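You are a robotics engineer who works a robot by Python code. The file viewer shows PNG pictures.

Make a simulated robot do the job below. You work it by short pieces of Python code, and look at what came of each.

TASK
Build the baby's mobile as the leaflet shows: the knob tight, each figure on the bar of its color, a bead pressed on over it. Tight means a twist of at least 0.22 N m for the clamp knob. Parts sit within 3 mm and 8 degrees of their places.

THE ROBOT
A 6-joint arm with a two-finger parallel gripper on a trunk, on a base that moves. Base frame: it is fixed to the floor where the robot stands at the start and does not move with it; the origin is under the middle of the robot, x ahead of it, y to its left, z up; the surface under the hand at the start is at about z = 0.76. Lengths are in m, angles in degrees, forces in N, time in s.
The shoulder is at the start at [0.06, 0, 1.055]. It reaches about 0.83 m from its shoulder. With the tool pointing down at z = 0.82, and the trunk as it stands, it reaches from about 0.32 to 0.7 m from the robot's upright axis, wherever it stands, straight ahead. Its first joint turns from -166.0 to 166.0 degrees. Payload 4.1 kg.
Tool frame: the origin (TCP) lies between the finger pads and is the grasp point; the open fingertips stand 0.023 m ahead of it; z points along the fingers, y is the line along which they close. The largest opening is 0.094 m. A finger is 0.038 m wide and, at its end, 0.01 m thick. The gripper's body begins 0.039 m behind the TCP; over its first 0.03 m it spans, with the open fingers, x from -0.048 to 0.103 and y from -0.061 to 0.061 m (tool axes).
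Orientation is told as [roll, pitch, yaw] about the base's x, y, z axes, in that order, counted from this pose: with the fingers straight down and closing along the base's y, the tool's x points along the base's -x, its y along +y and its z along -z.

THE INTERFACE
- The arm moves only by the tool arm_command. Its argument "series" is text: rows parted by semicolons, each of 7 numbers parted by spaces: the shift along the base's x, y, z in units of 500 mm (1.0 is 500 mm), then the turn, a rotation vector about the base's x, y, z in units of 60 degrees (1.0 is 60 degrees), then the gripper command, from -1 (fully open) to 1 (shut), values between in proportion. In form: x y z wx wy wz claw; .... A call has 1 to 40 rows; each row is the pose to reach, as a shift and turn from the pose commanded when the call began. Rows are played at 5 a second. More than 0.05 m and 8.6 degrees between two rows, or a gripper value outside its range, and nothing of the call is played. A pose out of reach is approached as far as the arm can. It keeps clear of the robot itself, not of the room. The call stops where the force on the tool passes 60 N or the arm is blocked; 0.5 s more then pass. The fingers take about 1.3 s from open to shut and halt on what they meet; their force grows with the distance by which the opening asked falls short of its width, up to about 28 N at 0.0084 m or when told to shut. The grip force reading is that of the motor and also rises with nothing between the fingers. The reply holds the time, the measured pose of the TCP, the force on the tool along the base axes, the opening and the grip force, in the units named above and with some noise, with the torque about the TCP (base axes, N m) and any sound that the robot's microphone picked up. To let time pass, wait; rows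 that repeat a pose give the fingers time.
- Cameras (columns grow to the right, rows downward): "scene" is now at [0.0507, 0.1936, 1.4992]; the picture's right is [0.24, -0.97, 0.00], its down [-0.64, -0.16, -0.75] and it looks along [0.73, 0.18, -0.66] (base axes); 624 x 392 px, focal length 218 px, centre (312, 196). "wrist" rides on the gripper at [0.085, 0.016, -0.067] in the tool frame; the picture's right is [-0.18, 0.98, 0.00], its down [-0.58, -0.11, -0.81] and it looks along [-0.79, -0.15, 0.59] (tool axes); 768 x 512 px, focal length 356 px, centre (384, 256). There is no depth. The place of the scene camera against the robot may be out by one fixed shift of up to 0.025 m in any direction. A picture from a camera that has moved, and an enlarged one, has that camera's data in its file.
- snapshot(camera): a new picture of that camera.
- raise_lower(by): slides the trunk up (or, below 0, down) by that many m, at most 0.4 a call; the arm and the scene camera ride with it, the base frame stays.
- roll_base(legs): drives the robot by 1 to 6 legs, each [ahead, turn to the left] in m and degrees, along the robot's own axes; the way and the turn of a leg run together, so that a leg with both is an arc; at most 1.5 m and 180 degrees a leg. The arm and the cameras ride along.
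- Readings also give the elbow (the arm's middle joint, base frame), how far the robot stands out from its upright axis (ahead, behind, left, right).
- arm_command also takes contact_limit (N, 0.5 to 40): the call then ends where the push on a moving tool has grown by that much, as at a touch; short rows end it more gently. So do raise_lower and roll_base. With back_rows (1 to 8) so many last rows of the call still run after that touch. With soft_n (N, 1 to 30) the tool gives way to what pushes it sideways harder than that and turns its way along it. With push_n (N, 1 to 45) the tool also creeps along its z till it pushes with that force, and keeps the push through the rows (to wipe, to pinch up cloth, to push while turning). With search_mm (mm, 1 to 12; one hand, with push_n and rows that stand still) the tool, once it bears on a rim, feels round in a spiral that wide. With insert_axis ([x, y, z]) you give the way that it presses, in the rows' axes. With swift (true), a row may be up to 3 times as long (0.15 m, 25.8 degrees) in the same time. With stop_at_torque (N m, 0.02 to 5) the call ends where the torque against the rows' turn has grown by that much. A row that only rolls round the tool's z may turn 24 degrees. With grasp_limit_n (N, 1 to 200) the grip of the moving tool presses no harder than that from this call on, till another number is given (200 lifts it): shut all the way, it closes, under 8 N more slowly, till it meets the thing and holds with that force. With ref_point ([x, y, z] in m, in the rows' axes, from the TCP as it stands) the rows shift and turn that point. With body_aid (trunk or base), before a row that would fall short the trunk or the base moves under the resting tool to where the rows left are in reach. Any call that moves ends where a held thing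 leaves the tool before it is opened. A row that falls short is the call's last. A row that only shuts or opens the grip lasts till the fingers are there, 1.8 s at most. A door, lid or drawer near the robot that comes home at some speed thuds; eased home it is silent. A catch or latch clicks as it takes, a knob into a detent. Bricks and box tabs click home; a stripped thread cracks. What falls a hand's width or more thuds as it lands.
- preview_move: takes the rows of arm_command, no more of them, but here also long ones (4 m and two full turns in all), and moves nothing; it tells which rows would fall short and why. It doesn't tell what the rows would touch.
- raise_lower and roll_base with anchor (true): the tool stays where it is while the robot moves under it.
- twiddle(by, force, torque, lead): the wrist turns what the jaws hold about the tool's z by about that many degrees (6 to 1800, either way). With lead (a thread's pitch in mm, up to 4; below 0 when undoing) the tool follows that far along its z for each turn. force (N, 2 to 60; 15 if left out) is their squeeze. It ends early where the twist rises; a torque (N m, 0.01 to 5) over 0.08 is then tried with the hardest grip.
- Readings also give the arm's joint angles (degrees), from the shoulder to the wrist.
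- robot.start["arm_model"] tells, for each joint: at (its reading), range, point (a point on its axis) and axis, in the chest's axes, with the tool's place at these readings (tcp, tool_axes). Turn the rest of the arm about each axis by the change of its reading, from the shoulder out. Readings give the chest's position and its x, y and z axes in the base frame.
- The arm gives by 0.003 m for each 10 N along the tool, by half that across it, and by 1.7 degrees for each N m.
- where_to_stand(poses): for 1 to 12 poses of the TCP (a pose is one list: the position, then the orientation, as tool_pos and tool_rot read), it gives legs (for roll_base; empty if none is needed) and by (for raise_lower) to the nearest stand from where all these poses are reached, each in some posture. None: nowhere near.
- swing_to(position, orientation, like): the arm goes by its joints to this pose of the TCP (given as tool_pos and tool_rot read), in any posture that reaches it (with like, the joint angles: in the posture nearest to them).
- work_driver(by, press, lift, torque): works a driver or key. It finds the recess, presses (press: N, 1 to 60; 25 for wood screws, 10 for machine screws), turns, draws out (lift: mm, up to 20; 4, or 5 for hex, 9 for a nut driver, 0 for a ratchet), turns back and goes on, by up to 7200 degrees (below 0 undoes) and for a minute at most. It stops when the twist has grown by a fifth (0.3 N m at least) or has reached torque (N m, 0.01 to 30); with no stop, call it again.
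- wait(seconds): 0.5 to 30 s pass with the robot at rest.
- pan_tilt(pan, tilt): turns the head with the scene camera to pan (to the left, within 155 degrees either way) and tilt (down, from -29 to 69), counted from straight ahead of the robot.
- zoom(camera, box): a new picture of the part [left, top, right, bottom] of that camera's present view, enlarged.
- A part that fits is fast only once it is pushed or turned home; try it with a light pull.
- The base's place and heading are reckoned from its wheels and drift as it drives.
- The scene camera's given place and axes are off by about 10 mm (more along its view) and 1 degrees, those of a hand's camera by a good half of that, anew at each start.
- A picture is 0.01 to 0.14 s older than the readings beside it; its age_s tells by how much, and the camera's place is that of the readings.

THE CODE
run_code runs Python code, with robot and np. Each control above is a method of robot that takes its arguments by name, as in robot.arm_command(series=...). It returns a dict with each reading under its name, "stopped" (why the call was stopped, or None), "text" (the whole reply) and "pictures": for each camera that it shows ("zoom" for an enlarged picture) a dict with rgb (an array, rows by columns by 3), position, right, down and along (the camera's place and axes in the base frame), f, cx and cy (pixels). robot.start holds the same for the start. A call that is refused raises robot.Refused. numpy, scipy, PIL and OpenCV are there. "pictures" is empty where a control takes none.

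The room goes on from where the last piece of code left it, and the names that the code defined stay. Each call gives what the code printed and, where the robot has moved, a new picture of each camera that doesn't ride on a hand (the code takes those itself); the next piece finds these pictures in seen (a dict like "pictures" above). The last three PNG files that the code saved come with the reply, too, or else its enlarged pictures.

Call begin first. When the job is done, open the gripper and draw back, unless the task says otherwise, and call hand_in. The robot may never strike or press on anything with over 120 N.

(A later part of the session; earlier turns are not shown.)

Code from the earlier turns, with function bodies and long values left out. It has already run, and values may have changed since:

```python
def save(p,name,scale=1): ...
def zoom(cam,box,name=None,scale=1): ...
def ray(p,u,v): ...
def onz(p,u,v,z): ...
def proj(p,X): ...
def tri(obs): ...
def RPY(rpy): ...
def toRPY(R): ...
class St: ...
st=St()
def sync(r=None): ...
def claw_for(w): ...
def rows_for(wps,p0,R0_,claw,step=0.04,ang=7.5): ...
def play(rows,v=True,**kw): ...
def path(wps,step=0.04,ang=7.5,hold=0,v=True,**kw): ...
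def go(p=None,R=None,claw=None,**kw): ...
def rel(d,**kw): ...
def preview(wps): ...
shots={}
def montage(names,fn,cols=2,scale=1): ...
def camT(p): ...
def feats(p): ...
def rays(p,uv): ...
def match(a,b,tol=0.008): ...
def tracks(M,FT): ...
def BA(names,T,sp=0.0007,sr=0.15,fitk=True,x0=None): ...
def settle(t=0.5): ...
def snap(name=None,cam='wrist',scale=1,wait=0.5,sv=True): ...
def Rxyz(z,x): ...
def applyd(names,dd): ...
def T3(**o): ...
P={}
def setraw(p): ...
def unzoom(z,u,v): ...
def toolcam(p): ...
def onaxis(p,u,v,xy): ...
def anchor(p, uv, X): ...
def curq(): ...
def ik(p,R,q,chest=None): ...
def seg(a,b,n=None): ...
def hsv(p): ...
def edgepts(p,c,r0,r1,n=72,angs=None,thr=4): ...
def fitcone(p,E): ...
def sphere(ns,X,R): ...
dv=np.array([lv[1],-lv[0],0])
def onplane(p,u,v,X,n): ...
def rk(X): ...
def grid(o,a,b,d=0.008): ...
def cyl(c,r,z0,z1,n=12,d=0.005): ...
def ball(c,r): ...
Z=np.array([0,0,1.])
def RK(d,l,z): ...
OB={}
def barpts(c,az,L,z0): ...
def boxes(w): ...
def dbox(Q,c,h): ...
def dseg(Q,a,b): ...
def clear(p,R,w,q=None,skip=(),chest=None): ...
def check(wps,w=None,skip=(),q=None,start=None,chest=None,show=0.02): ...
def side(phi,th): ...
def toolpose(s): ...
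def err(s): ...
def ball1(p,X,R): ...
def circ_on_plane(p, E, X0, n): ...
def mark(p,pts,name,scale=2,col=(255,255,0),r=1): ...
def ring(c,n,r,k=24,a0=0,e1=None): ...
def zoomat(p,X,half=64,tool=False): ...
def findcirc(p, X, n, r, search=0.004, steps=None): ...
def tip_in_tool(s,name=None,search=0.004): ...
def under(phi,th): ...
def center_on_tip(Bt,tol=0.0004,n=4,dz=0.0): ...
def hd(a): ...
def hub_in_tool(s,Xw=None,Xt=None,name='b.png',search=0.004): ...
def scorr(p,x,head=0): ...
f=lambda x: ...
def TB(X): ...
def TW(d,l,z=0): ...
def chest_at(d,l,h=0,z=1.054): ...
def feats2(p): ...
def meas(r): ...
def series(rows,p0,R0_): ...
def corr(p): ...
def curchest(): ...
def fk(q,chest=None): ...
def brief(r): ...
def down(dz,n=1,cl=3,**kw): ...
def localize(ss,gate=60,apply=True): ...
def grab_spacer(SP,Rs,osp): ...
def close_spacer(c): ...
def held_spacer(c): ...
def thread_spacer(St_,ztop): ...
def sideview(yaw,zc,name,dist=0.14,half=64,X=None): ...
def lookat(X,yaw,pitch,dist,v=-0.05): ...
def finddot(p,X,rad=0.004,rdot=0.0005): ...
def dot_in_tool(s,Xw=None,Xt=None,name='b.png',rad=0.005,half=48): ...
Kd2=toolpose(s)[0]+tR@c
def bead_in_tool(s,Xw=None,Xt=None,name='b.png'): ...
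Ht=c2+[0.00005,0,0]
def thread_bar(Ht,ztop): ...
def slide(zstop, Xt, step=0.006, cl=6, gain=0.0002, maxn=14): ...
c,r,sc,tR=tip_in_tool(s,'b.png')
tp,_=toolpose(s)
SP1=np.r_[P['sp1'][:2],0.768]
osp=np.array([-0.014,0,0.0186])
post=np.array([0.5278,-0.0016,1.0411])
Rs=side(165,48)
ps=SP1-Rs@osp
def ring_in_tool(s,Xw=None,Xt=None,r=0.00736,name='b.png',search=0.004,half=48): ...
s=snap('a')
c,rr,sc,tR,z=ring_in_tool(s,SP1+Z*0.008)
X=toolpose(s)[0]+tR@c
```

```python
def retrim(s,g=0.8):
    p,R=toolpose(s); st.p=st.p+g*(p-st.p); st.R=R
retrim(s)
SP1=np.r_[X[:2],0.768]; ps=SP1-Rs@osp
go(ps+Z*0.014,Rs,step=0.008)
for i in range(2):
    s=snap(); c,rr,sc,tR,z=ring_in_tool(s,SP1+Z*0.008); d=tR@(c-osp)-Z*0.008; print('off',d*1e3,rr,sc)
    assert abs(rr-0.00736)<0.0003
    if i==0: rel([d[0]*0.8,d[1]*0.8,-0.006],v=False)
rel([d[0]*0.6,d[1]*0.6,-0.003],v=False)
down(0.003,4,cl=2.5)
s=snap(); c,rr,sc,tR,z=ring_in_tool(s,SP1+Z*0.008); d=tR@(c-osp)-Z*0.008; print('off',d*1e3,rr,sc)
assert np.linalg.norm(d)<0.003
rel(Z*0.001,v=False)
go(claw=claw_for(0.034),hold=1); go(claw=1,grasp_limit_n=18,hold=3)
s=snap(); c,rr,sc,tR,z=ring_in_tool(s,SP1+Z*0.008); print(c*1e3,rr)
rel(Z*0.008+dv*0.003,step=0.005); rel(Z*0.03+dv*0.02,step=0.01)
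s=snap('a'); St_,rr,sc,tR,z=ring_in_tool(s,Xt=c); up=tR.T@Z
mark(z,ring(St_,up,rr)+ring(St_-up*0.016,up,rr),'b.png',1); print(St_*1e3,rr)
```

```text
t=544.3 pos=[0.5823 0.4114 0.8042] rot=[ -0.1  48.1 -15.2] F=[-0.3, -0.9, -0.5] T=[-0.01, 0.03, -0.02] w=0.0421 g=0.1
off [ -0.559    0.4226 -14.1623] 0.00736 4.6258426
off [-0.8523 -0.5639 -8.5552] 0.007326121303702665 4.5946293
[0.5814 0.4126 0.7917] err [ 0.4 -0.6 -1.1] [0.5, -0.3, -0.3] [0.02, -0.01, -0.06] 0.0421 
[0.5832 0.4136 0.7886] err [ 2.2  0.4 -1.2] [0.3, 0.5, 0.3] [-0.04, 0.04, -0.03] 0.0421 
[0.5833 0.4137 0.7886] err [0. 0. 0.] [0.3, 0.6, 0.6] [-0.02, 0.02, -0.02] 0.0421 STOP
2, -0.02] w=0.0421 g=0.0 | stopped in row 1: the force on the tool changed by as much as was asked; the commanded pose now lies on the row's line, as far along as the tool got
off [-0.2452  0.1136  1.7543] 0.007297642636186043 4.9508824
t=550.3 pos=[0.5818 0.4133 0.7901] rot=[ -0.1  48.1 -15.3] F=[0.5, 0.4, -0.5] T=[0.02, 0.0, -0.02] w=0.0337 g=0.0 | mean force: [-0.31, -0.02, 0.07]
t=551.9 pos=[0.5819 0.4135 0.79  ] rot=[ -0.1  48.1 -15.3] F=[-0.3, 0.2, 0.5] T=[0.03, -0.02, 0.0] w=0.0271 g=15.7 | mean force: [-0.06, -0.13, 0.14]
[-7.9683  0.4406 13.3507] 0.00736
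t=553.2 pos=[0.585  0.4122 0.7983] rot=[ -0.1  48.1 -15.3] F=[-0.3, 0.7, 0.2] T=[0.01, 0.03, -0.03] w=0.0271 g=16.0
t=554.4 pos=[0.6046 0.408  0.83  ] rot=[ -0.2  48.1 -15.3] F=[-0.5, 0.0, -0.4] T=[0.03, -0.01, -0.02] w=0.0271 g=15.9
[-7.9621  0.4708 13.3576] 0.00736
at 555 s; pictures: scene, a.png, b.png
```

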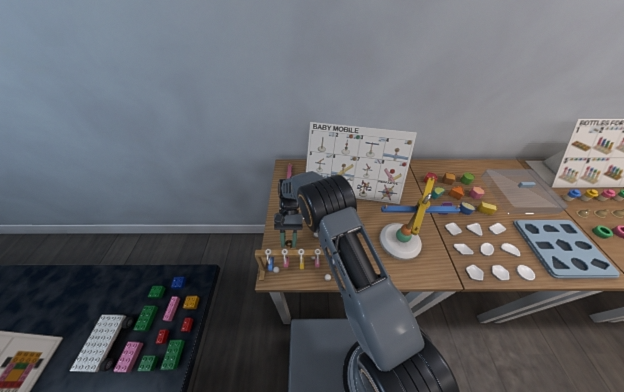

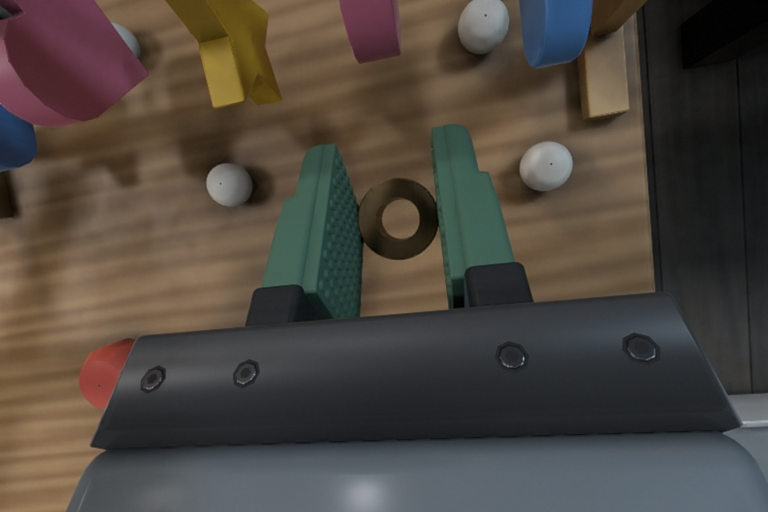

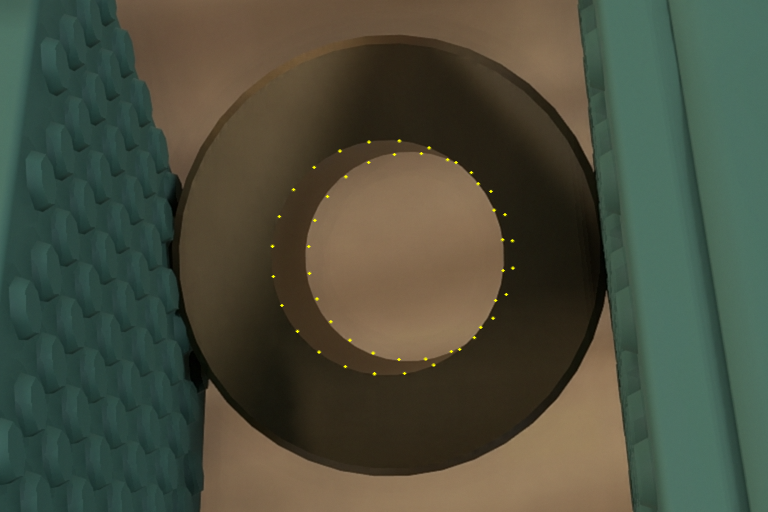

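```python
del OB['sp1']
Rp=side(-110,48)
path([(ps+dv*0.045+Z*0.12,Rs),(TW(0.52,0.48,1.0),side(-170,48)),(TW(0.52,0.38,1.10),side(-135,48)),(post+Z*0.05-Rp@St_,Rp)],step=0.03)
go(post+Z*0.024-Rp@St_,step=0.008)
s=snap(); c,r,sc,tR=tip_in_tool(s,'b.png'); d=tR@(c-St_); print(toolpose(s)[0]+tR@c,d*1e3,r,sc,err(s))
assert abs(r-0.00296)<0.00012 and np.hypot(d[0],d[1])<0.004
rel([d[0]*0.8,d[1]*0.8,-0.003],v=False)
if down(0.009,2,cl=3):
    print(center_on_tip(St_,tol=0.0006,n=3))
    print(slide(1.016,St_,step=0.005))
s=snap('a'); tp,tR=toolpose(s); print('top of spacer',tp+tR@St_)
```

```text
t=559.6 pos=[0.5296 0.0017 1.1078] rot=[ 0.7 47.8 70.6] F=[0.8, 0.0, 0.2] T=[-0.04, 0.03, 0.02] w=0.0271 g=15.6
t=560.7 pos=[0.5295 0.0013 1.0826] rot=[ 0.7 47.8 70.3] F=[-0.1, 0.4, 0.4] T=[0.03, 0.0, -0.01] w=0.0271 g=15.7
[ 0.5271 -0.0012  1.0411] [ -0.7833   1.694  -25.9369] 0.002948895949481254 4.0029078 [ 0.24 -1.39  1.95  0.36  0.37 -0.18]
[0.5299 0.0019 1.0692] err [ 0.7 -2.   1.2] [-0.2, -0.3, -0.3] [-0.02, -0.01, -0.02] 0.0271 
[0.5288 0.0023 1.0612] err [-0.4 -1.7  2.2] [0.2, 1.3, -0.5] [-0.02, -0.06, -0.02] 0.0271 
tip off [ 0.17  0.17 -6.03] 3.0 4.26
True
[ 0.5255 -0.0019  1.0418] [1.0, 0.1, 0.5] [0.02, 0.02, -0.02] 
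[ 0.5254 -0.0014  1.0359] [-0.1, 0.6, -1.0] [-0.02, 0.0, -0.02] 
[ 0.526  -0.0009  1.0299] [0.4, -0.6, 0.0] [-0.02, 0.0, -0.02] 
[ 0.5255 -0.0009  1.0238] [0.3, 0.1, 0.4] [0.04, -0.03, -0.01] 
[ 0.5256 -0.001   1.0212] [1.9, -1.0, 0.5] [-0.07, -0.06, 0.01] 
[ 0.5259 -0.0004  1.0171] [3.1, -0.8, 1.3] [-0.05, -0.07, 0.02] 
[ 0.5256 -0.0011  1.017 ] [-0.1, -0.5, 0.8] [-0.02, -0.01, -0.01] STOP
True
top of spacer [ 0.5255 -0.0007  1.0163]
at 569 s; pictures: scene, b.png, a.png
```

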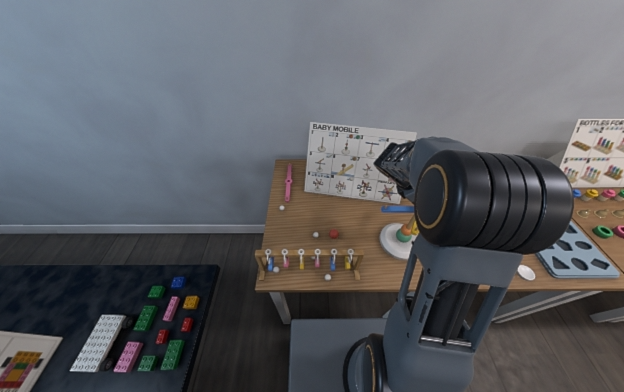

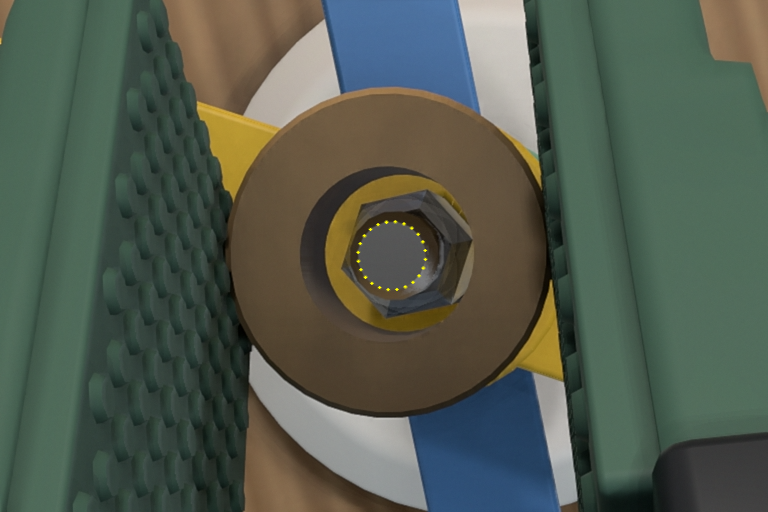

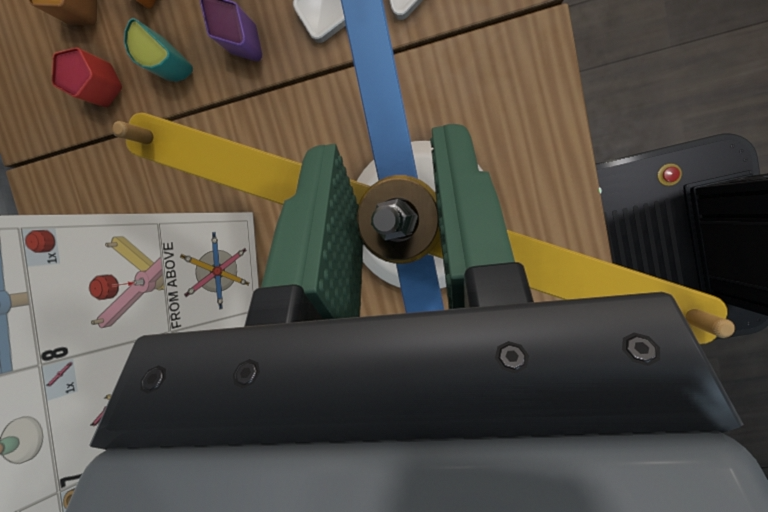

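```python
go(claw=claw_for(0.045),hold=2)
rel(-Rp[:,2]*0.03+Z*0.008,step=0.01); rel(-Rp[:,2]*0.03+Z*0.04,step=0.02)
OB['spM2']=cyl(post,0.0142,1.0,1.016)
HP=np.r_[P['pink'][:2],0.772]; th=38; Rk_=side(-15,th); op=np.array([0.0165,0.0003,0.036]); pk=HP-Rk_@op
wps=[(TW(0.52,0.36,1.12),side(-100,48),claw_for(0.036)),(TW(0.62,0.54,1.03),side(-50,42)),(TW(0.70,0.58,0.95),Rk_),(pk+Z*0.06,Rk_)]
check(wps+[(pk,Rk_)],w=0.036,skip=('pink',),show=0.03)
path(wps[:-1]);path(wps[-1:],step=0.02)
s=snap('pk1'); z=zoomat(s,HP,64); shots['pkz1']=z; save(z,'b.png'); print(err(s),st.last['joint angles'])
```

```text
t=570.9 pos=[0.5275 0.0031 1.0319] rot=[ 0.2 47.9 70. ] F=[-0.4, -0.9, -0.3] T=[0.01, -0.02, -0.01] w=0.0452 g=0.1 | mean force: [0.36, -0.17, 0.1]
t=572.1 pos=[0.5364 0.0238 1.0589] rot=[ 0.2 47.8 70.2] F=[-0.1, -0.4, -0.1] T=[0.0, 0.03, 0.02] w=0.0452 g=0.0
t=573.2 pos=[0.5439 0.044  1.1186] rot=[ 0.2 47.8 70.1] F=[-0.4, 1.5, -0.4] T=[-0.01, 0.0, 0.04] w=0.0452 g=0.1
[0.595 0.213 1.12 ] q [-21.  15. 100. -45.  85. -60.] err 0.0000 jump 2 {}
[0.739 0.361 1.03 ] q [-33.  32.  89. -50.  54. -82.] err 0.0000 jump 2 {}
[0.826 0.379 0.95 ] q [ -27.   45.   79.  -39.   27. -121.] err 0.0000 jump 7 {}
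[0.907 0.358 0.85 ] q [ -23.   72.   46.  -30.   30. -133.] err 0.0000 jump 5 {}
[0.907 0.358 0.79 ] q [ -23.   81.   40.  -33.   28. -131.] err 0.0000 jump 2 {'table': (0, 'tip+'), 'leaflet': (27, 'body')}
t=577.1 pos=[0.8289 0.3802 0.9472] rot=[ -0.1  38.2 165.2] F=[0.0, 0.5, -0.3] T=[0.02, 0.0, -0.02] w=0.0361 g=0.0
t=578.9 pos=[0.9084 0.3564 0.8495] rot=[  0.   37.9 165.2] F=[-0.3, 0.1, 0.0] T=[0.01, -0.02, 0.0] w=0.0361 g=0.1
[ 2.55 -1.28 -1.29  0.13  0.11  0.21] [-23.1, 73.4, 0.0, 43.4, -28.7, 31.1, -135.6]
at 579 s; pictures: scene, pk1.png, b.png
```

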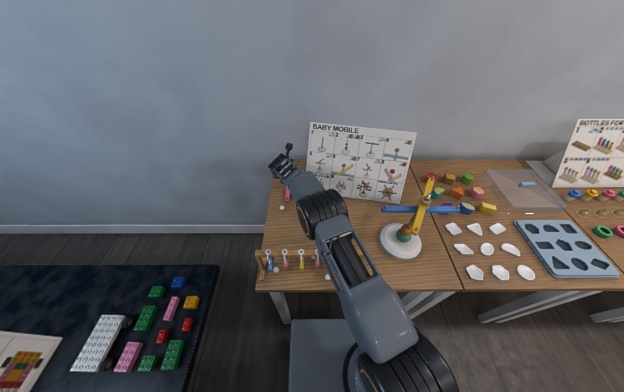

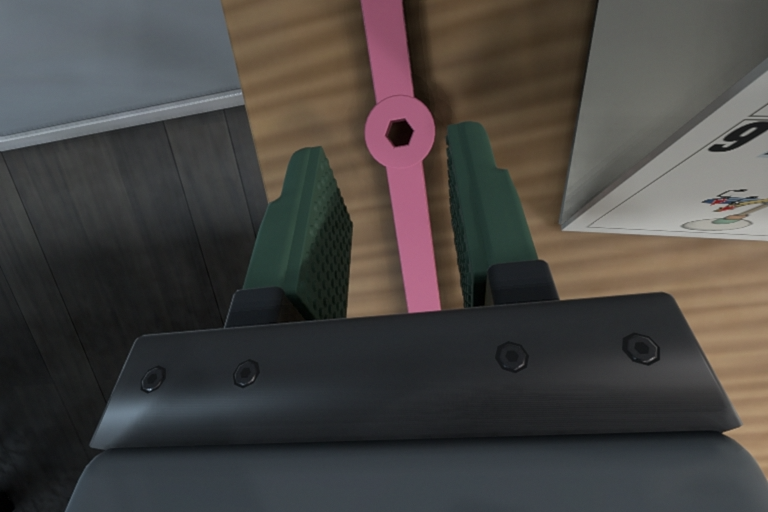

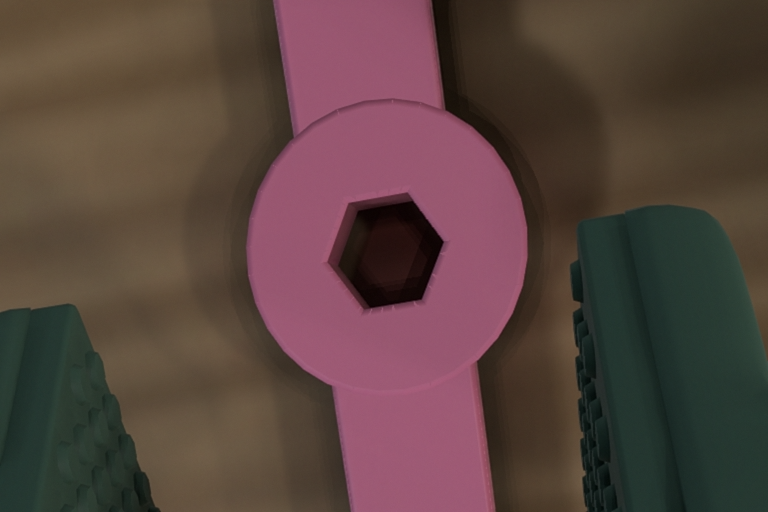

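```python
retrim(s,0.7)
Q=np.array([onz(z,*uv,0.772) for uv in[(349,203),(408,193),(443,242),(423,299),(365,309),(329,262)]]);HP=Q.mean(0);print(HP,np.linalg.norm(Q-HP,axis=1).mean()*1e3,np.degrees(np.arctan2(*(Q-HP)[:,1::-1].T)).round(1))
hs=[]
for uvs in([(274,2),(349,510)],[(432,2),(495,510)]):
    Q=np.array([onz(z,*uv,0.771) for uv in uvs]);hs.append(np.degrees(np.arctan2(*(Q[0]-Q[-1])[1::-1])))
print(hs); hp=np.mean(hs); assert abs(hp+15)<3
Rk_=side(hp,th); pk=HP-Rk_@op
go(pk+Z*0.012,Rk_,step=0.01)
s=snap(); c,r,sc,tR,z=hub_in_tool(s,HP); d=tR@(c-op); print(d*1e3,r,sc); assert np.hypot(d[0],d[1])<0.005
rel([d[0]*0.8,d[1]*0.8,-0.007],v=False)
down(0.003,4,cl=2.5); rel(Z*0.0008,v=False)
s=snap(); c,r,sc,tR,z=hub_in_tool(s,HP); d=tR@(c-op); print(d*1e3,r,sc); assert np.linalg.norm(d)<0.0035
go(claw=claw_for(0.024),hold=1); go(claw=1,grasp_limit_n=200,hold=3)
s=snap(); c,r,sc,tR,z=hub_in_tool(s,HP); print(c*1e3,r)
rel(Z*0.03,step=0.008)
s=snap('a'); c2,r,sc,tR,z=hub_in_tool(s,Xt=c); print(c2*1e3,r)
```

```text
[0.9412 0.3483 0.772 ] 6.99483891948835 [  15.9  -44.3 -104.4 -163.3  136.1   76.2]
[np.float64(-14.43485544480772), np.float64(-14.249446004857889)]
t=580.7 pos=[0.9071 0.3577 0.804 ] rot=[ -0.1  38.2 165.7] F=[-1.0, 0.2, 0.2] T=[0.02, 0.02, 0.0] w=0.0361 g=0.0
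[  0.0518  -0.0967 -14.0108] 0.017 4.2979255
[0.9067 0.3575 0.7917] err [-0.6  0.3 -0.5] [1.2, 0.1, -0.2] [0.01, 0.0, -0.03] 0.0361 
[0.9078 0.3581 0.7903] err [0.5 0.9 1.1] [0.0, -0.7, 1.4] [-0.02, 0.04, 0.02] 0.0361 
[0.9078 0.3582 0.7903] err [0. 0. 0.] [0.7, 0.2, 0.6] [-0.03, 0.01, -0.01] 0.0361 STOP
1, -0.01] w=0.0361 g=0.0 | stopped in row 1: the force on the tool changed by as much as was asked; the commanded pose now lies on the row's line, as far along as the tool got
[-0.7853 -1.2471  0.078 ] 0.016899979963445534 4.359093
t=586.1 pos=[0.9059 0.3579 0.7899] rot=[  0.2  38.3 165.7] F=[0.6, 0.3, -0.2] T=[0.01, 0.0, -0.02] w=0.0244 g=0.0 | mean force: [-0.05, -0.07, 0.35]
t=587.5 pos=[0.9059 0.358  0.7899] rot=[  0.1  38.3 165.7] F=[-0.3, 1.0, -0.4] T=[-0.01, -0.03, -0.04] w=0.0165 g=28.2 | mean force: [-0.07, 0.33, 0.37]
[17.2378  0.6796 36.0302] 0.016850895265626192
t=589.1 pos=[0.9044 0.3566 0.82  ] rot=[  0.1  38.3 165.7] F=[-0.4, 0.2, -1.0] T=[-0.02, -0.01, -0.01] w=0.0165 g=28.0
[17.253   0.6411 36.0421] 0.016850723378896346
at 590 s; pictures: scene, a.png, b.png
```

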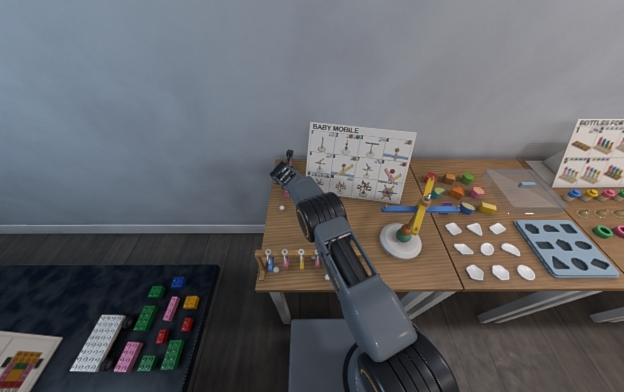

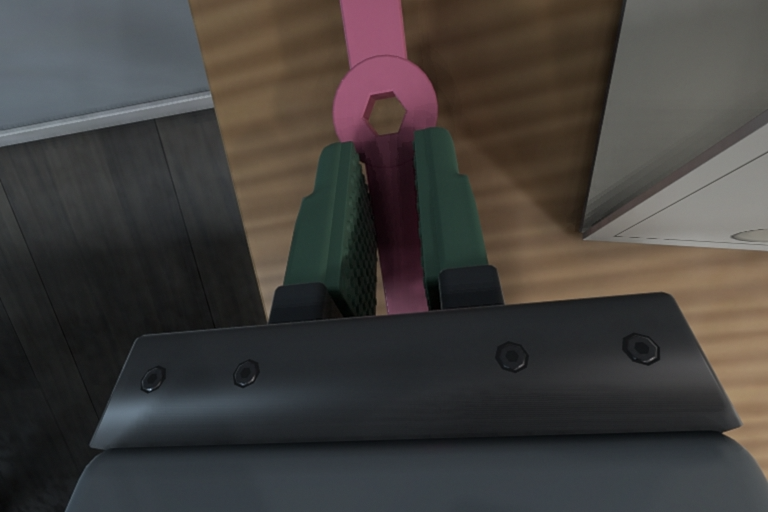

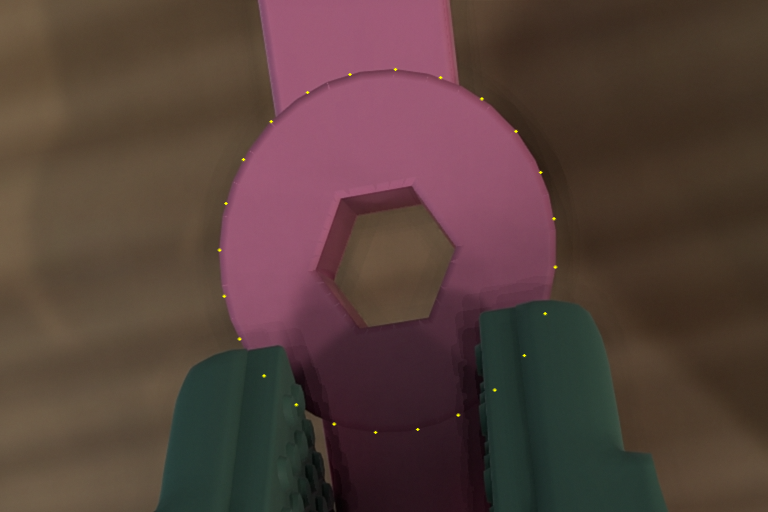

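```python
del OB['pink']; Ht=c2.copy(); Rp=side(-165,th)
wps=[(TW(0.72,0.58,0.92),Rk_),(TW(0.60,0.55,1.10),side(-30,th)),(TW(0.55,0.42,1.12),side(-100,th)),(TW(0.55,0.30,1.12),Rp),(post+Z*0.055-Rp@Ht,Rp)]
check(wps+[(np.r_[post[:2],1.028]-Rp@Ht,Rp)])
path(wps,step=0.03)
s=snap(); retrim(s,0.7)
go(post+Z*0.022-Rp@Ht,Rp,step=0.008)
s=snap('a'); c,r,sc,tR=tip_in_tool(s,'b.png'); d=tR@(c-Ht); print(toolpose(s)[0]+tR@c,d*1e3,r,sc,err(s))
```

```text
[0.846 0.374 0.92 ] q [ -26.   51.   73.  -39.   25. -123.] err 0.0000 jump 5 {}
[0.722 0.376 1.1  ] q [ -32.   20.   93.  -39.   47. -110.] err 0.0000 jump 2 {}
[0.64  0.263 1.12 ] q [-24.  21.  87. -35.  87. -63.] err 0.0000 jump 4 {}
[0.609 0.147 1.12 ] q [ -2.  33.  69. -17. 112. -28.] err 0.0000 jump 2 {}
[0.563 0.007 1.114] q [ 14.  34.  69. -26. 106. -43.] err 0.0000 jump 2 {}
[0.563 0.007 1.046] q [ 14.  37.  76. -25.  97. -39.] err 0.0000 jump 2 {'post': (7, 'tip+'), 'spM2': (15, 'tip+')}
t=597.3 pos=[0.5645 0.0064 1.1152] rot=[-0.2 37.7 14.8] F=[0.4, -0.5, -0.1] T=[-0.03, -0.03, 0.01] w=0.0165 g=27.5
t=599.4 pos=[0.5592 0.0075 1.08  ] rot=[ 0.2 38.3 15. ] F=[1.1, -0.3, -0.3] T=[0.0, 0.04, 0.04] w=0.0165 g=28.0
[ 0.5272 -0.0015  1.0411] [  0.6869   0.4305 -22.162 ] 0.0029526278265746093 4.1187196 [-1.19 -0.42 -0.02  0.05  0.31 -0.17]
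at 600 s; pictures: scene, a.png, b.png
```

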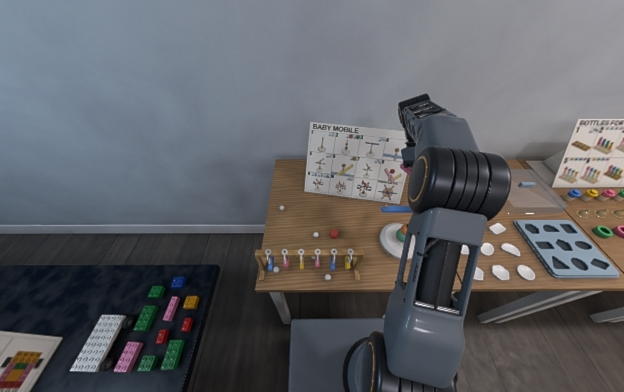

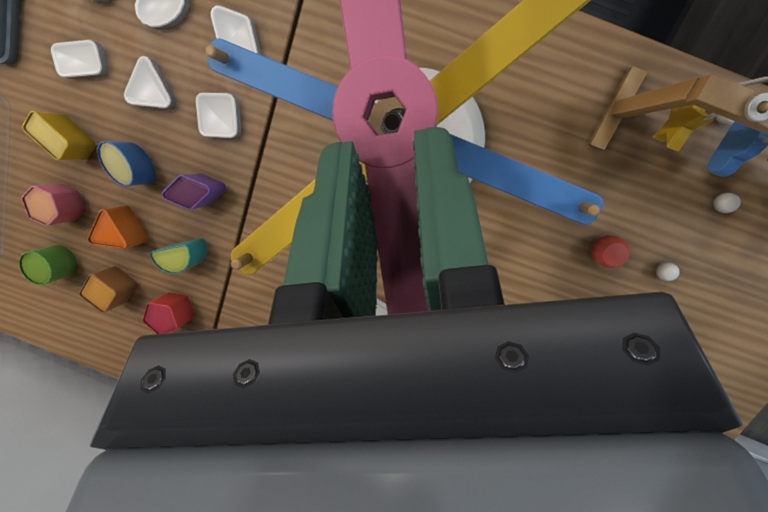

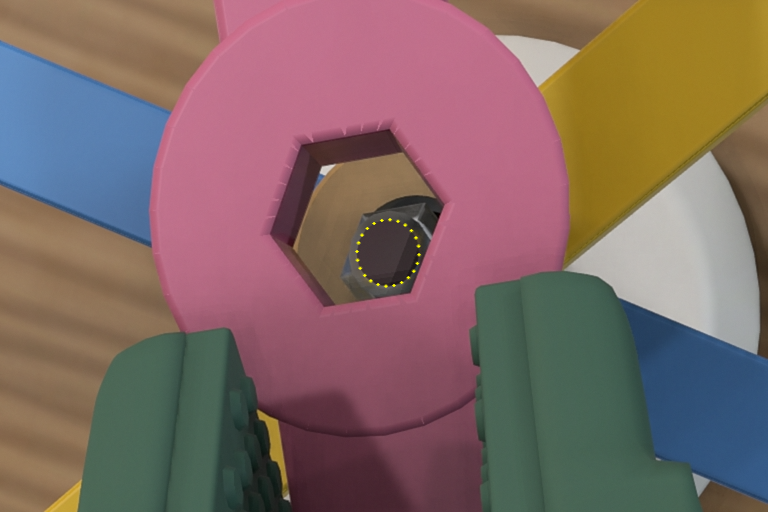

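```python
rel([d[0]*0.8,d[1]*0.8,-0.004],v=False)
if down(0.008,2,cl=3):
    print(center_on_tip(Ht,tol=0.0006,n=3))
    print(slide(1.028,Ht,step=0.004,cl=4.5,maxn=8))
s=snap('a'); c,r,sc,tR,z=hub_in_tool(s,Xt=Ht); tp,tR=toolpose(s); print('hub top',tp+tR@Ht,(c-Ht)*1e3,r)
```

```text
[0.5614 0.0087 1.0665] err [-1.7  1.4 -2.4] [0.6, -0.3, -1.1] [0.0, 0.0, -0.02] 0.0165 
[0.5611 0.0069 1.0593] err [-1.9 -0.4 -1.6] [0.3, 1.0, -0.8] [0.01, -0.01, -0.03] 0.0165 
tip off [-0.62 -0.31 -0.47] 2.96 5.03
tip off [ 0.33 -0.51 -0.22] 2.96 4.83
tip off [ 0.53  0.4  -0.3 ] 2.96 4.83
False
[ 0.5278 -0.0004  1.0374] [0.4, -1.0, 0.1] [-0.02, -0.02, 0.03] 
[ 0.5267 -0.0014  1.0323] [0.5, -1.3, 0.1] [0.02, 0.02, 0.0] 
[ 0.5271 -0.0021  1.0274] [0.0, 0.1, -0.6] [-0.01, -0.03, 0.0] 
[ 0.5273 -0.002   1.027 ] [0.0, 0.3, 0.7] [-0.03, -0.02, 0.04] STOP
True
hub top [ 0.5267 -0.0016  1.027 ] [-0.0461 -0.1174 -0.037 ] 0.01685072222832844
at 608 s; pictures: scene, a.png, b.png
```

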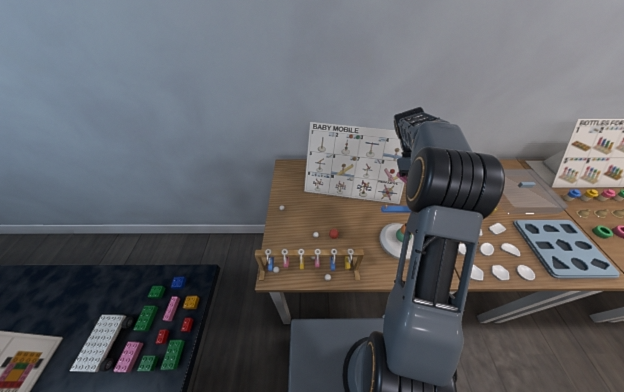

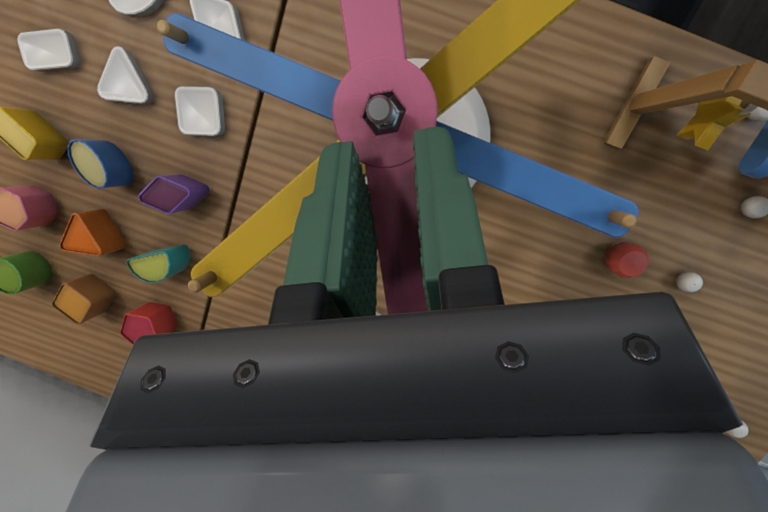

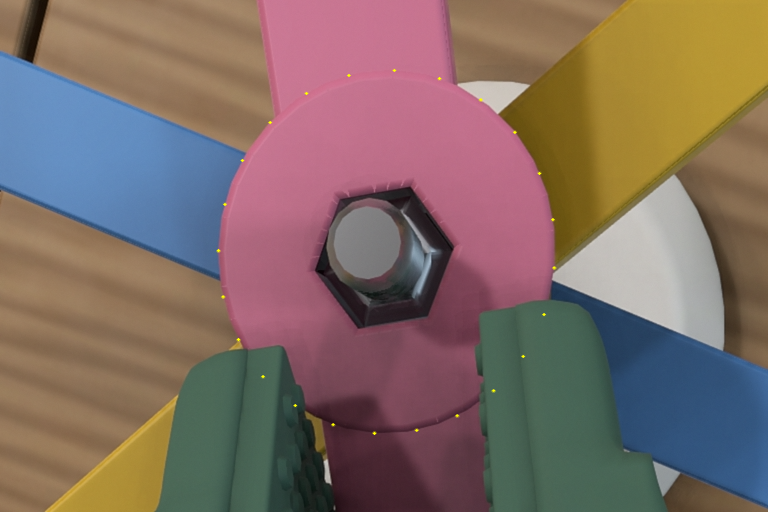

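```python
go(claw=claw_for(0.035),hold=2)
rel(Z*0.02-Rp[:,2]*0.01,step=0.01); rel(Z*0.05,step=0.02)
OB['pinkM']=barpts(post,15,0.111,1.015)
Rk=RPY([0,0,-15]); pk=np.r_[Kd2[:2],0.787]
wps=[(TW(0.55,0.25,1.12),Rk,claw_for(0.052)),(np.r_[pk[:2],1.1],RPY([0,0,60])),(pk+Z*0.05,RPY([0,0,60]))]
check(wps+[(pk,RPY([0,0,60])),(pk,RPY([0,0,-30])),(pk,RPY([0,0,150]))],w=0.052,skip=('knob',),show=0.03)
```

```text
t=609.4 pos=[0.5621 0.0067 1.0445] rot=[ 0.2 38.4 15. ] F=[0.2, 0.1, 0.1] T=[0.0, -0.01, 0.01] w=0.0348 g=0.0 | mean force: [0.01, -0.12, 0.35]
t=610.5 pos=[0.5673 0.0085 1.0758] rot=[ 0.2 38.4 15. ] F=[-0.1, -0.6, 1.4] T=[0.01, 0.04, -0.03] w=0.0348 g=0.0
t=611.6 pos=[0.5647 0.0096 1.1256] rot=[ 0.2 38.4 15.1] F=[-0.2, 0.0, 0.1] T=[0.02, 0.0, 0.0] w=0.0348 g=0.0
[0.596 0.099 1.12 ] q [ 11.  15.  90.   0.  75. -10.] err 0.0000 jump 3 {}
[0.617 0.233 1.1  ] q [ -7.  12.  96.   0.  71. -67.] err 0.0001 jump 3 {}
[0.617 0.233 0.837] q [ -7.  38. 109.   0.  33. -67.] err 0.0000 jump 2 {'blueM': (21, 'cam')}
[0.617 0.233 0.787] q [ -7.  45. 108.   0.  27. -67.] err 0.0000 jump 2 {'table': (4, 'tip+')}
[0.617 0.233 0.787] q [ -7.  45. 108.   0.  27.  23.] err 0.0000 jump 4 {'fig2': (3, 'cam'), 'fig1': (4, 'cam'), 'table': (4, 'tip+'), 'fig3': (5, 'cam'), 'rack': (8, 'cam'), 'b6': (16, 'fin+')}
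[0.617 0.233 0.787] q [  -7.   45.  108.   -0.   27. -157.] err 0.0000 jump 4 {'fig2': (3, 'cam'), 'fig1': (4, 'cam'), 'table': (4, 'tip+'), 'rack': (8, 'cam'), 'fig3': (9, 'cam'), 'b6': (16, 'tip+')}
at 612 s; pictures: scene
```

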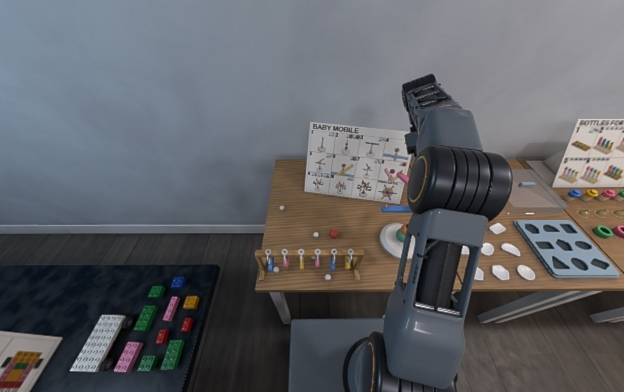

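```python
RA,RB_=RPY([0,0,145]),RPY([0,0,55])
wps=[(TW(0.55,0.25,1.12),Rk,claw_for(0.052)),(np.r_[pk[:2],1.1],RA),(pk+Z*0.05,RA)]
check(wps+[(pk,RA),(pk,RB_),(pk,RA)],w=0.052,skip=('knob',),show=0.03)
path(wps); s=snap(); retrim(s,0.7)
go(pk+Z*0.004,RA,step=0.01)
s1=snap('a');c1,sc,tR1,z=dot_in_tool(s1,Kd2);print(c1*1e3,sc,toolpose(s1)[0])
go(R=RB_); s2=snap();c2,sc,tR2,z=dot_in_tool(s2,Kd2);print(c2*1e3,sc,toolpose(s2)[0])
print(tR1@c1*1e3,tR2@c2*1e3, toolpose(s1)[0]+tR1@c1,toolpose(s2)[0]+tR2@c2)
cc,rr,sc=findcirc(z,c2,np.array([0,0,1.]),0.0129,0.001);print(cc*1e3,rr)
```

```text
[0.596 0.099 1.12 ] q [ 11.  15.  90.   0.  75. -10.] err 0.0000 jump 3 {}
[0.617 0.233 1.1  ] q [  -7.   12.   96.    0.   71. -152.] err 0.0000 jump 4 {}
[0.617 0.233 0.837] q [  -7.   38.  109.    0.   33. -152.] err 0.0000 jump 2 {}
[0.617 0.233 0.787] q [  -7.   45.  108.    0.   27. -152.] err 0.0000 jump 2 {'table': (4, 'tip+'), 'b6': (16, 'fin-')}
[0.617 0.233 0.787] q [ -7.  45. 108.   0.  27. -62.] err 0.0000 jump 4 {'table': (4, 'tip+'), 'b6': (16, 'tip-')}
[0.617 0.233 0.787] q [  -7.   45.  108.   -0.   27. -152.] err 0.0000 jump 4 {'table': (4, 'tip+'), 'b6': (16, 'fin-')}
t=619.2 pos=[0.616  0.2332 0.8389] rot=[  0.   -0.3 145. ] F=[-0.6, -0.3, 0.1] T=[0.01, 0.03, 0.03] w=0.0518 g=0.1
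t=621.1 pos=[0.6159 0.2328 0.7903] rot=[ -0.2  -0.1 145. ] F=[-0.7, 0.2, 0.7] T=[0.0, 0.03, 0.01] w=0.0518 g=0.0
[ 0.5756 -0.4649  7.618 ] 0.5815537 [0.6164 0.2332 0.7903]
t=624.4 pos=[0.6177 0.2328 0.7935] rot=[-0.1 -0.1 55.2] F=[-0.6, 1.2, -0.6] T=[-0.01, -0.01, -0.03] w=0.0518 g=0.0
[-2.2467 -0.7269  9.5545] 0.45243573 [0.6177 0.2324 0.7922]
[ 0.7598  0.0657 -7.6158] [ 1.8869  1.4052 -9.5566] [0.6172 0.2333 0.7827] [0.6196 0.2338 0.7827]
[-1.2272 -0.5475  9.5545] 0.012989537567242129
at 625 s; pictures: scene, a.png, b.png
```

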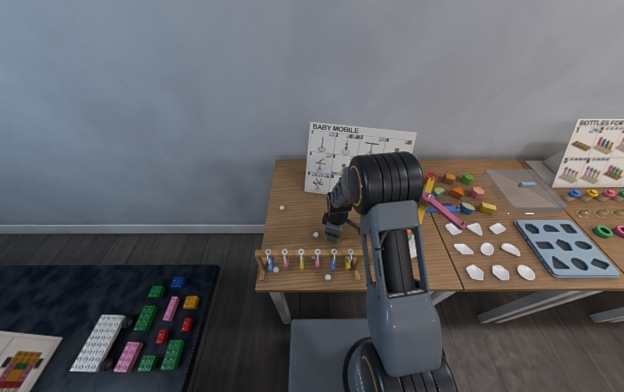

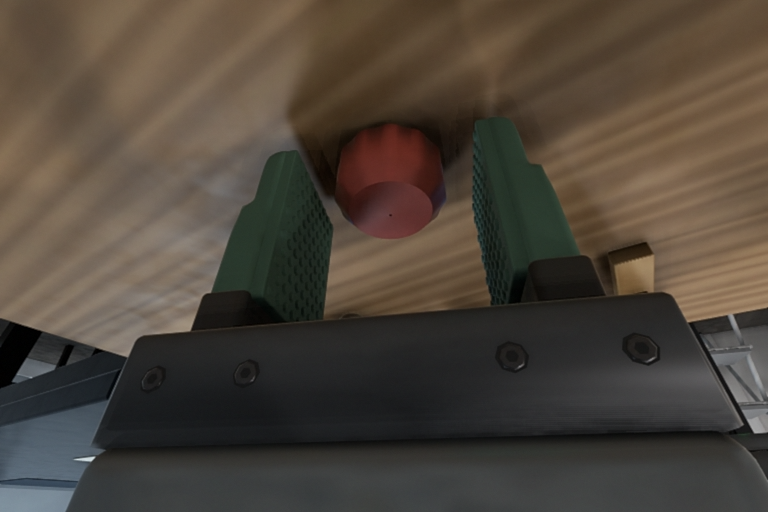

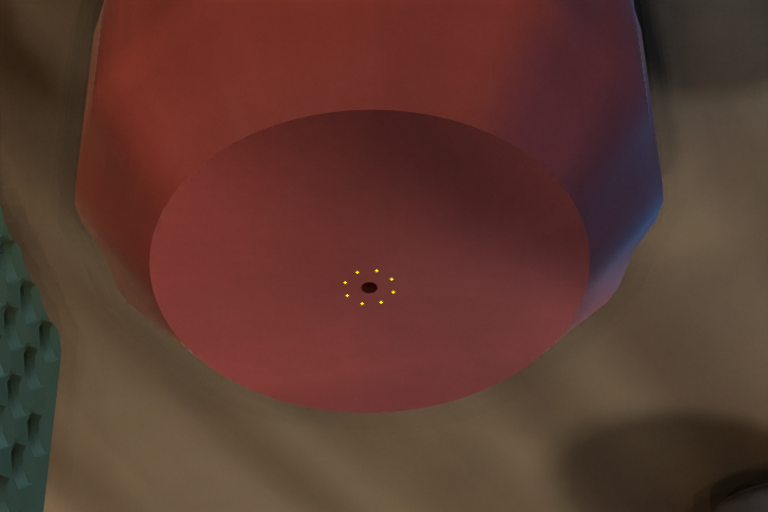

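```python
Kd2=np.array([0.6186,0.2323,0.7843])
for i in range(3):
    s=snap();c,sc,tR,z=dot_in_tool(s,Kd2); d=tR@(c-[0,0.0003,0.0027]); print(c*1e3,sc,d*1e3)
    if np.hypot(d[0],d[1])<0.0005 and abs(d[2])<0.0012: break
    rel(d*[0.7,0.7,0.85],v=False)
go(claw=claw_for(0.043),hold=1); go(claw=1,grasp_limit_n=20,hold=3)
s=snap();Kt,sc,tR,z=dot_in_tool(s,Kd2);print(Kt*1e3,sc,toolpose(s)[0])
del OB['knob']
rel(Z*0.03,step=0.01)
s=snap('a');c,sc,tR,z=dot_in_tool(s,Xt=Kt);print(c*1e3,sc)
```

```text
[-0.5489 -0.4399  7.945 ] 0.41941094 [ 0.9212  0.0115 -5.245 ]
[ 0.1403 -0.3475  3.3552] 0.38325453 [ 0.4518 -0.4868 -0.6535]
[-0.0326  0.4862  2.8104] 0.36645436 [-0.1341  0.1329 -0.1109]
t=628.2 pos=[0.6188 0.2333 0.7864] rot=[-0.2  0.1 55.2] F=[-0.3, -0.8, -0.4] T=[0.01, 0.01, 0.02] w=0.043 g=0.1 | mean force: [-0.16, -0.08, 0.0]
t=629.6 pos=[0.6189 0.2334 0.7863] rot=[-0.2  0.1 55.2] F=[-1.4, 1.3, -0.2] T=[0.03, 0.04, 0.02] w=0.0352 g=17.2 | mean force: [-0.09, -0.08, 0.17]
[0.1343 0.5482 2.6501] 0.13971138 [0.6188 0.2331 0.787 ]
t=631.2 pos=[0.6185 0.2326 0.8176] rot=[-0.2  0.1 55.2] F=[-0.4, 0.4, -0.1] T=[0.0, 0.02, 0.0] w=0.0352 g=17.1
[0.0885 0.5152 2.6501] 0.12329531
at 632 s; pictures: scene, a.png, b.png
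```

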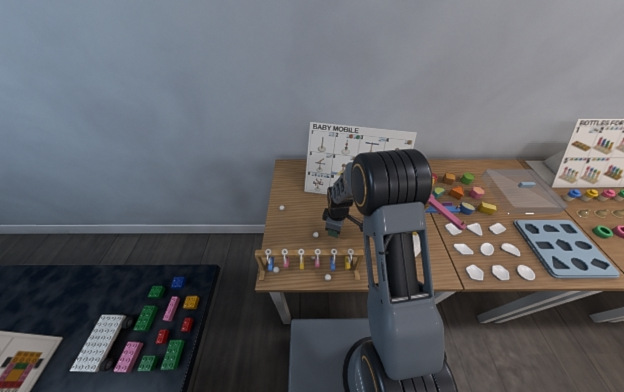

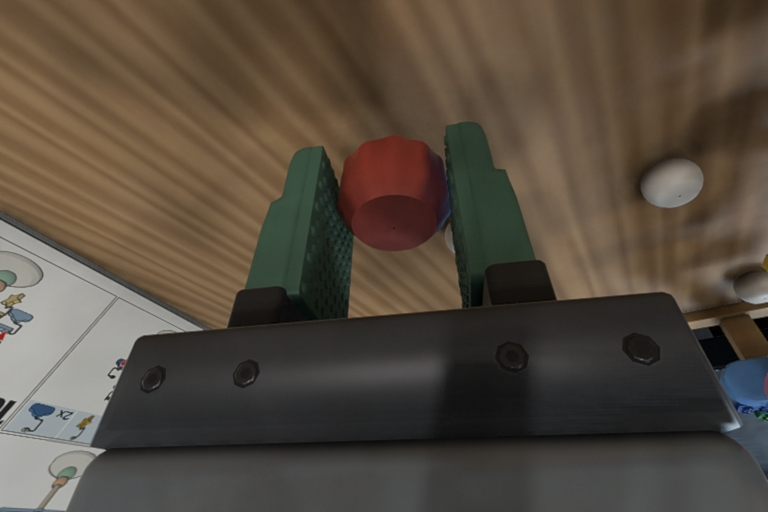

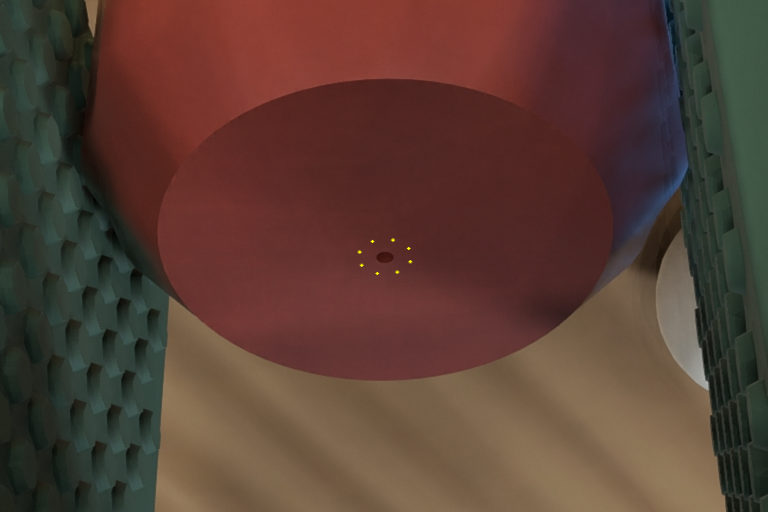

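```python
Kb=np.array([0.0001,0.0004,0.027])
RA,RB_=RPY([0,0,15]),RPY([0,0,-75])
wps=[(st.p+Z*0.03,RPY([0,0,130])),(np.r_[st.p[:2],1.12],RPY([0,0,130])),(post+Z*0.055-RA@Kb,RA)]
check(wps); path(wps,step=0.03)
est=[]
for R_ in(RA,RB_,RA):
    go(post+Z*0.035-R_@Kb,R_,v=False)
    s=snap('a'); c,r,sc,tR=tip_in_tool(s,'b.png'); X=toolpose(s)[0]+tR@c; est.append(X); print(X,(c-Kb)*1e3,r,sc,err(s))
```

```text
[0.618 0.233 0.846] q [  -7.   37.  109.    0.   34. -137.] err 0.0000 jump 4 {}
[0.618 0.233 1.12 ] q [  -7.   12.   94.    0.   74. -137.] err 0.0000 jump 2 {}
[ 0.528 -0.002  1.123] q [ 26.  14.  90.   0.  76. -55.] err 0.0001 jump 3 {}
t=639.2 pos=[ 0.5263 -0.0016  1.1244] rot=[ 0.2 -0.1 14.9] F=[0.5, 0.1, 0.5] T=[0.0, -0.02, -0.02] w=0.0352 g=16.6
[ 0.528  -0.0014  1.0411] [ 0.5451  1.2112 35.7378] 0.002950125463217083 3.6189003 [ 0.95 -0.83  0.74 -0.01 -0.07  0.06]
[ 0.5277 -0.001   1.0411] [-0.2587  0.1128 35.0355] 0.0029497725873402314 5.576409 [-0.13  0.78  0.04  0.    0.13  0.08]
[ 0.5275 -0.0015  1.0411] [-1.0386  0.2209 36.7626] 0.002949269706503226 3.7153938 [-1.28 -0.35  1.76  0.    0.01 -0.08]
at 647 s; pictures: scene, a.png, b.png
```

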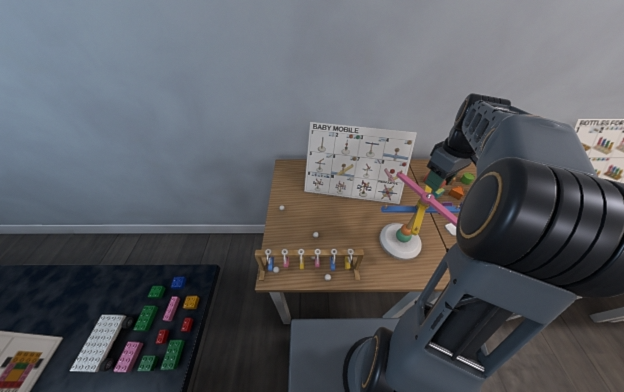

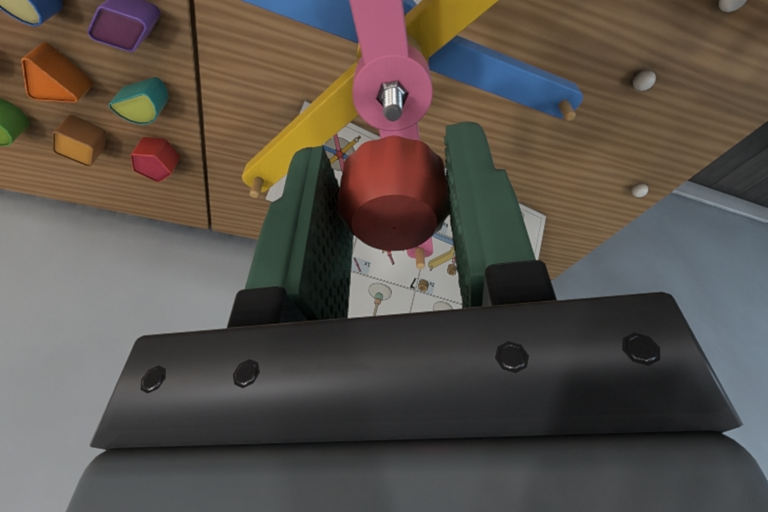

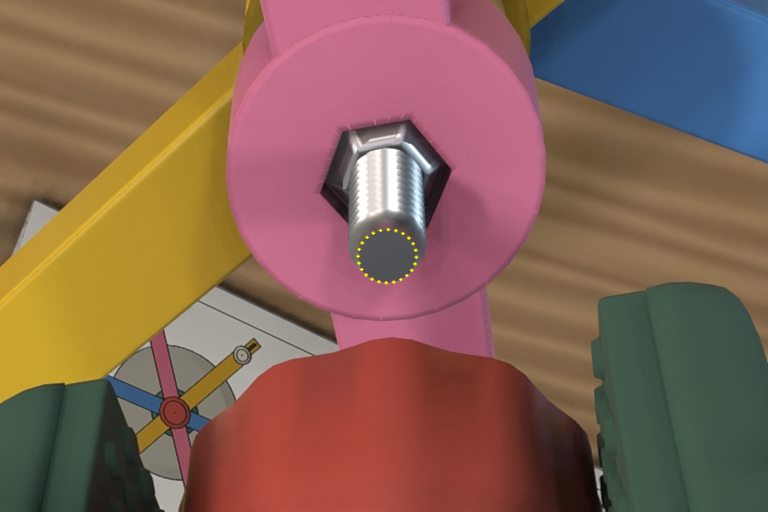

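```python
post=np.r_[np.mean(est,0)[:2],1.0411]
def servo(p,R=None,tol=0.0006,n=4,g=0.7,ztol=0.002):
    for i in range(n):
        s=snap(); tp,tR=toolpose(s); e=p-tp
        print('servo err',(e*1e3).round(2))
        if np.hypot(e[0],e[1])<tol and abs(e[2])<ztol: return True
        rel(e*g,v=False)
    return False
go(post+Z*0.004-RA@Kb,RA,step=0.006,v=False)
servo(post+Z*0.003-RA@Kb)
down(0.003,4,cl=3)
s=snap('a'); tp,tR=toolpose(s); print('knob bottom',(tp+tR@Kb-post)*1e3)
c,sc,tR,z=dot_in_tool(s,Xt=Kt);print(c*1e3,sc)
```

```text
servo err [ 0.8   1.68 -1.33]
servo err [ 0.34 -0.3  -0.37]
[ 0.5269 -0.0007  1.0681] err [-1.6 -0.2 -0.1] [-0.3, -0.1, 0.5] [0.02, -0.02, -0.03] 0.0352 
[ 0.5278 -0.0023  1.0672] err [0. 0. 0.] [-0.2, 0.4, 0.3] [0.01, 0.01, 0.02] 0.0352 STOP
1, 0.02] w=0.0352 g=16.5 | stopped in row 1: the force on the tool changed by as much as was asked; the commanded pose now lies on the row's line, as far along as the tool got
knob bottom [-0.3328 -1.1399 -1.0374]
[0.1393 0.5208 2.6501] 0.14058948
at 652 s; pictures: scene, a.png, b.png
```

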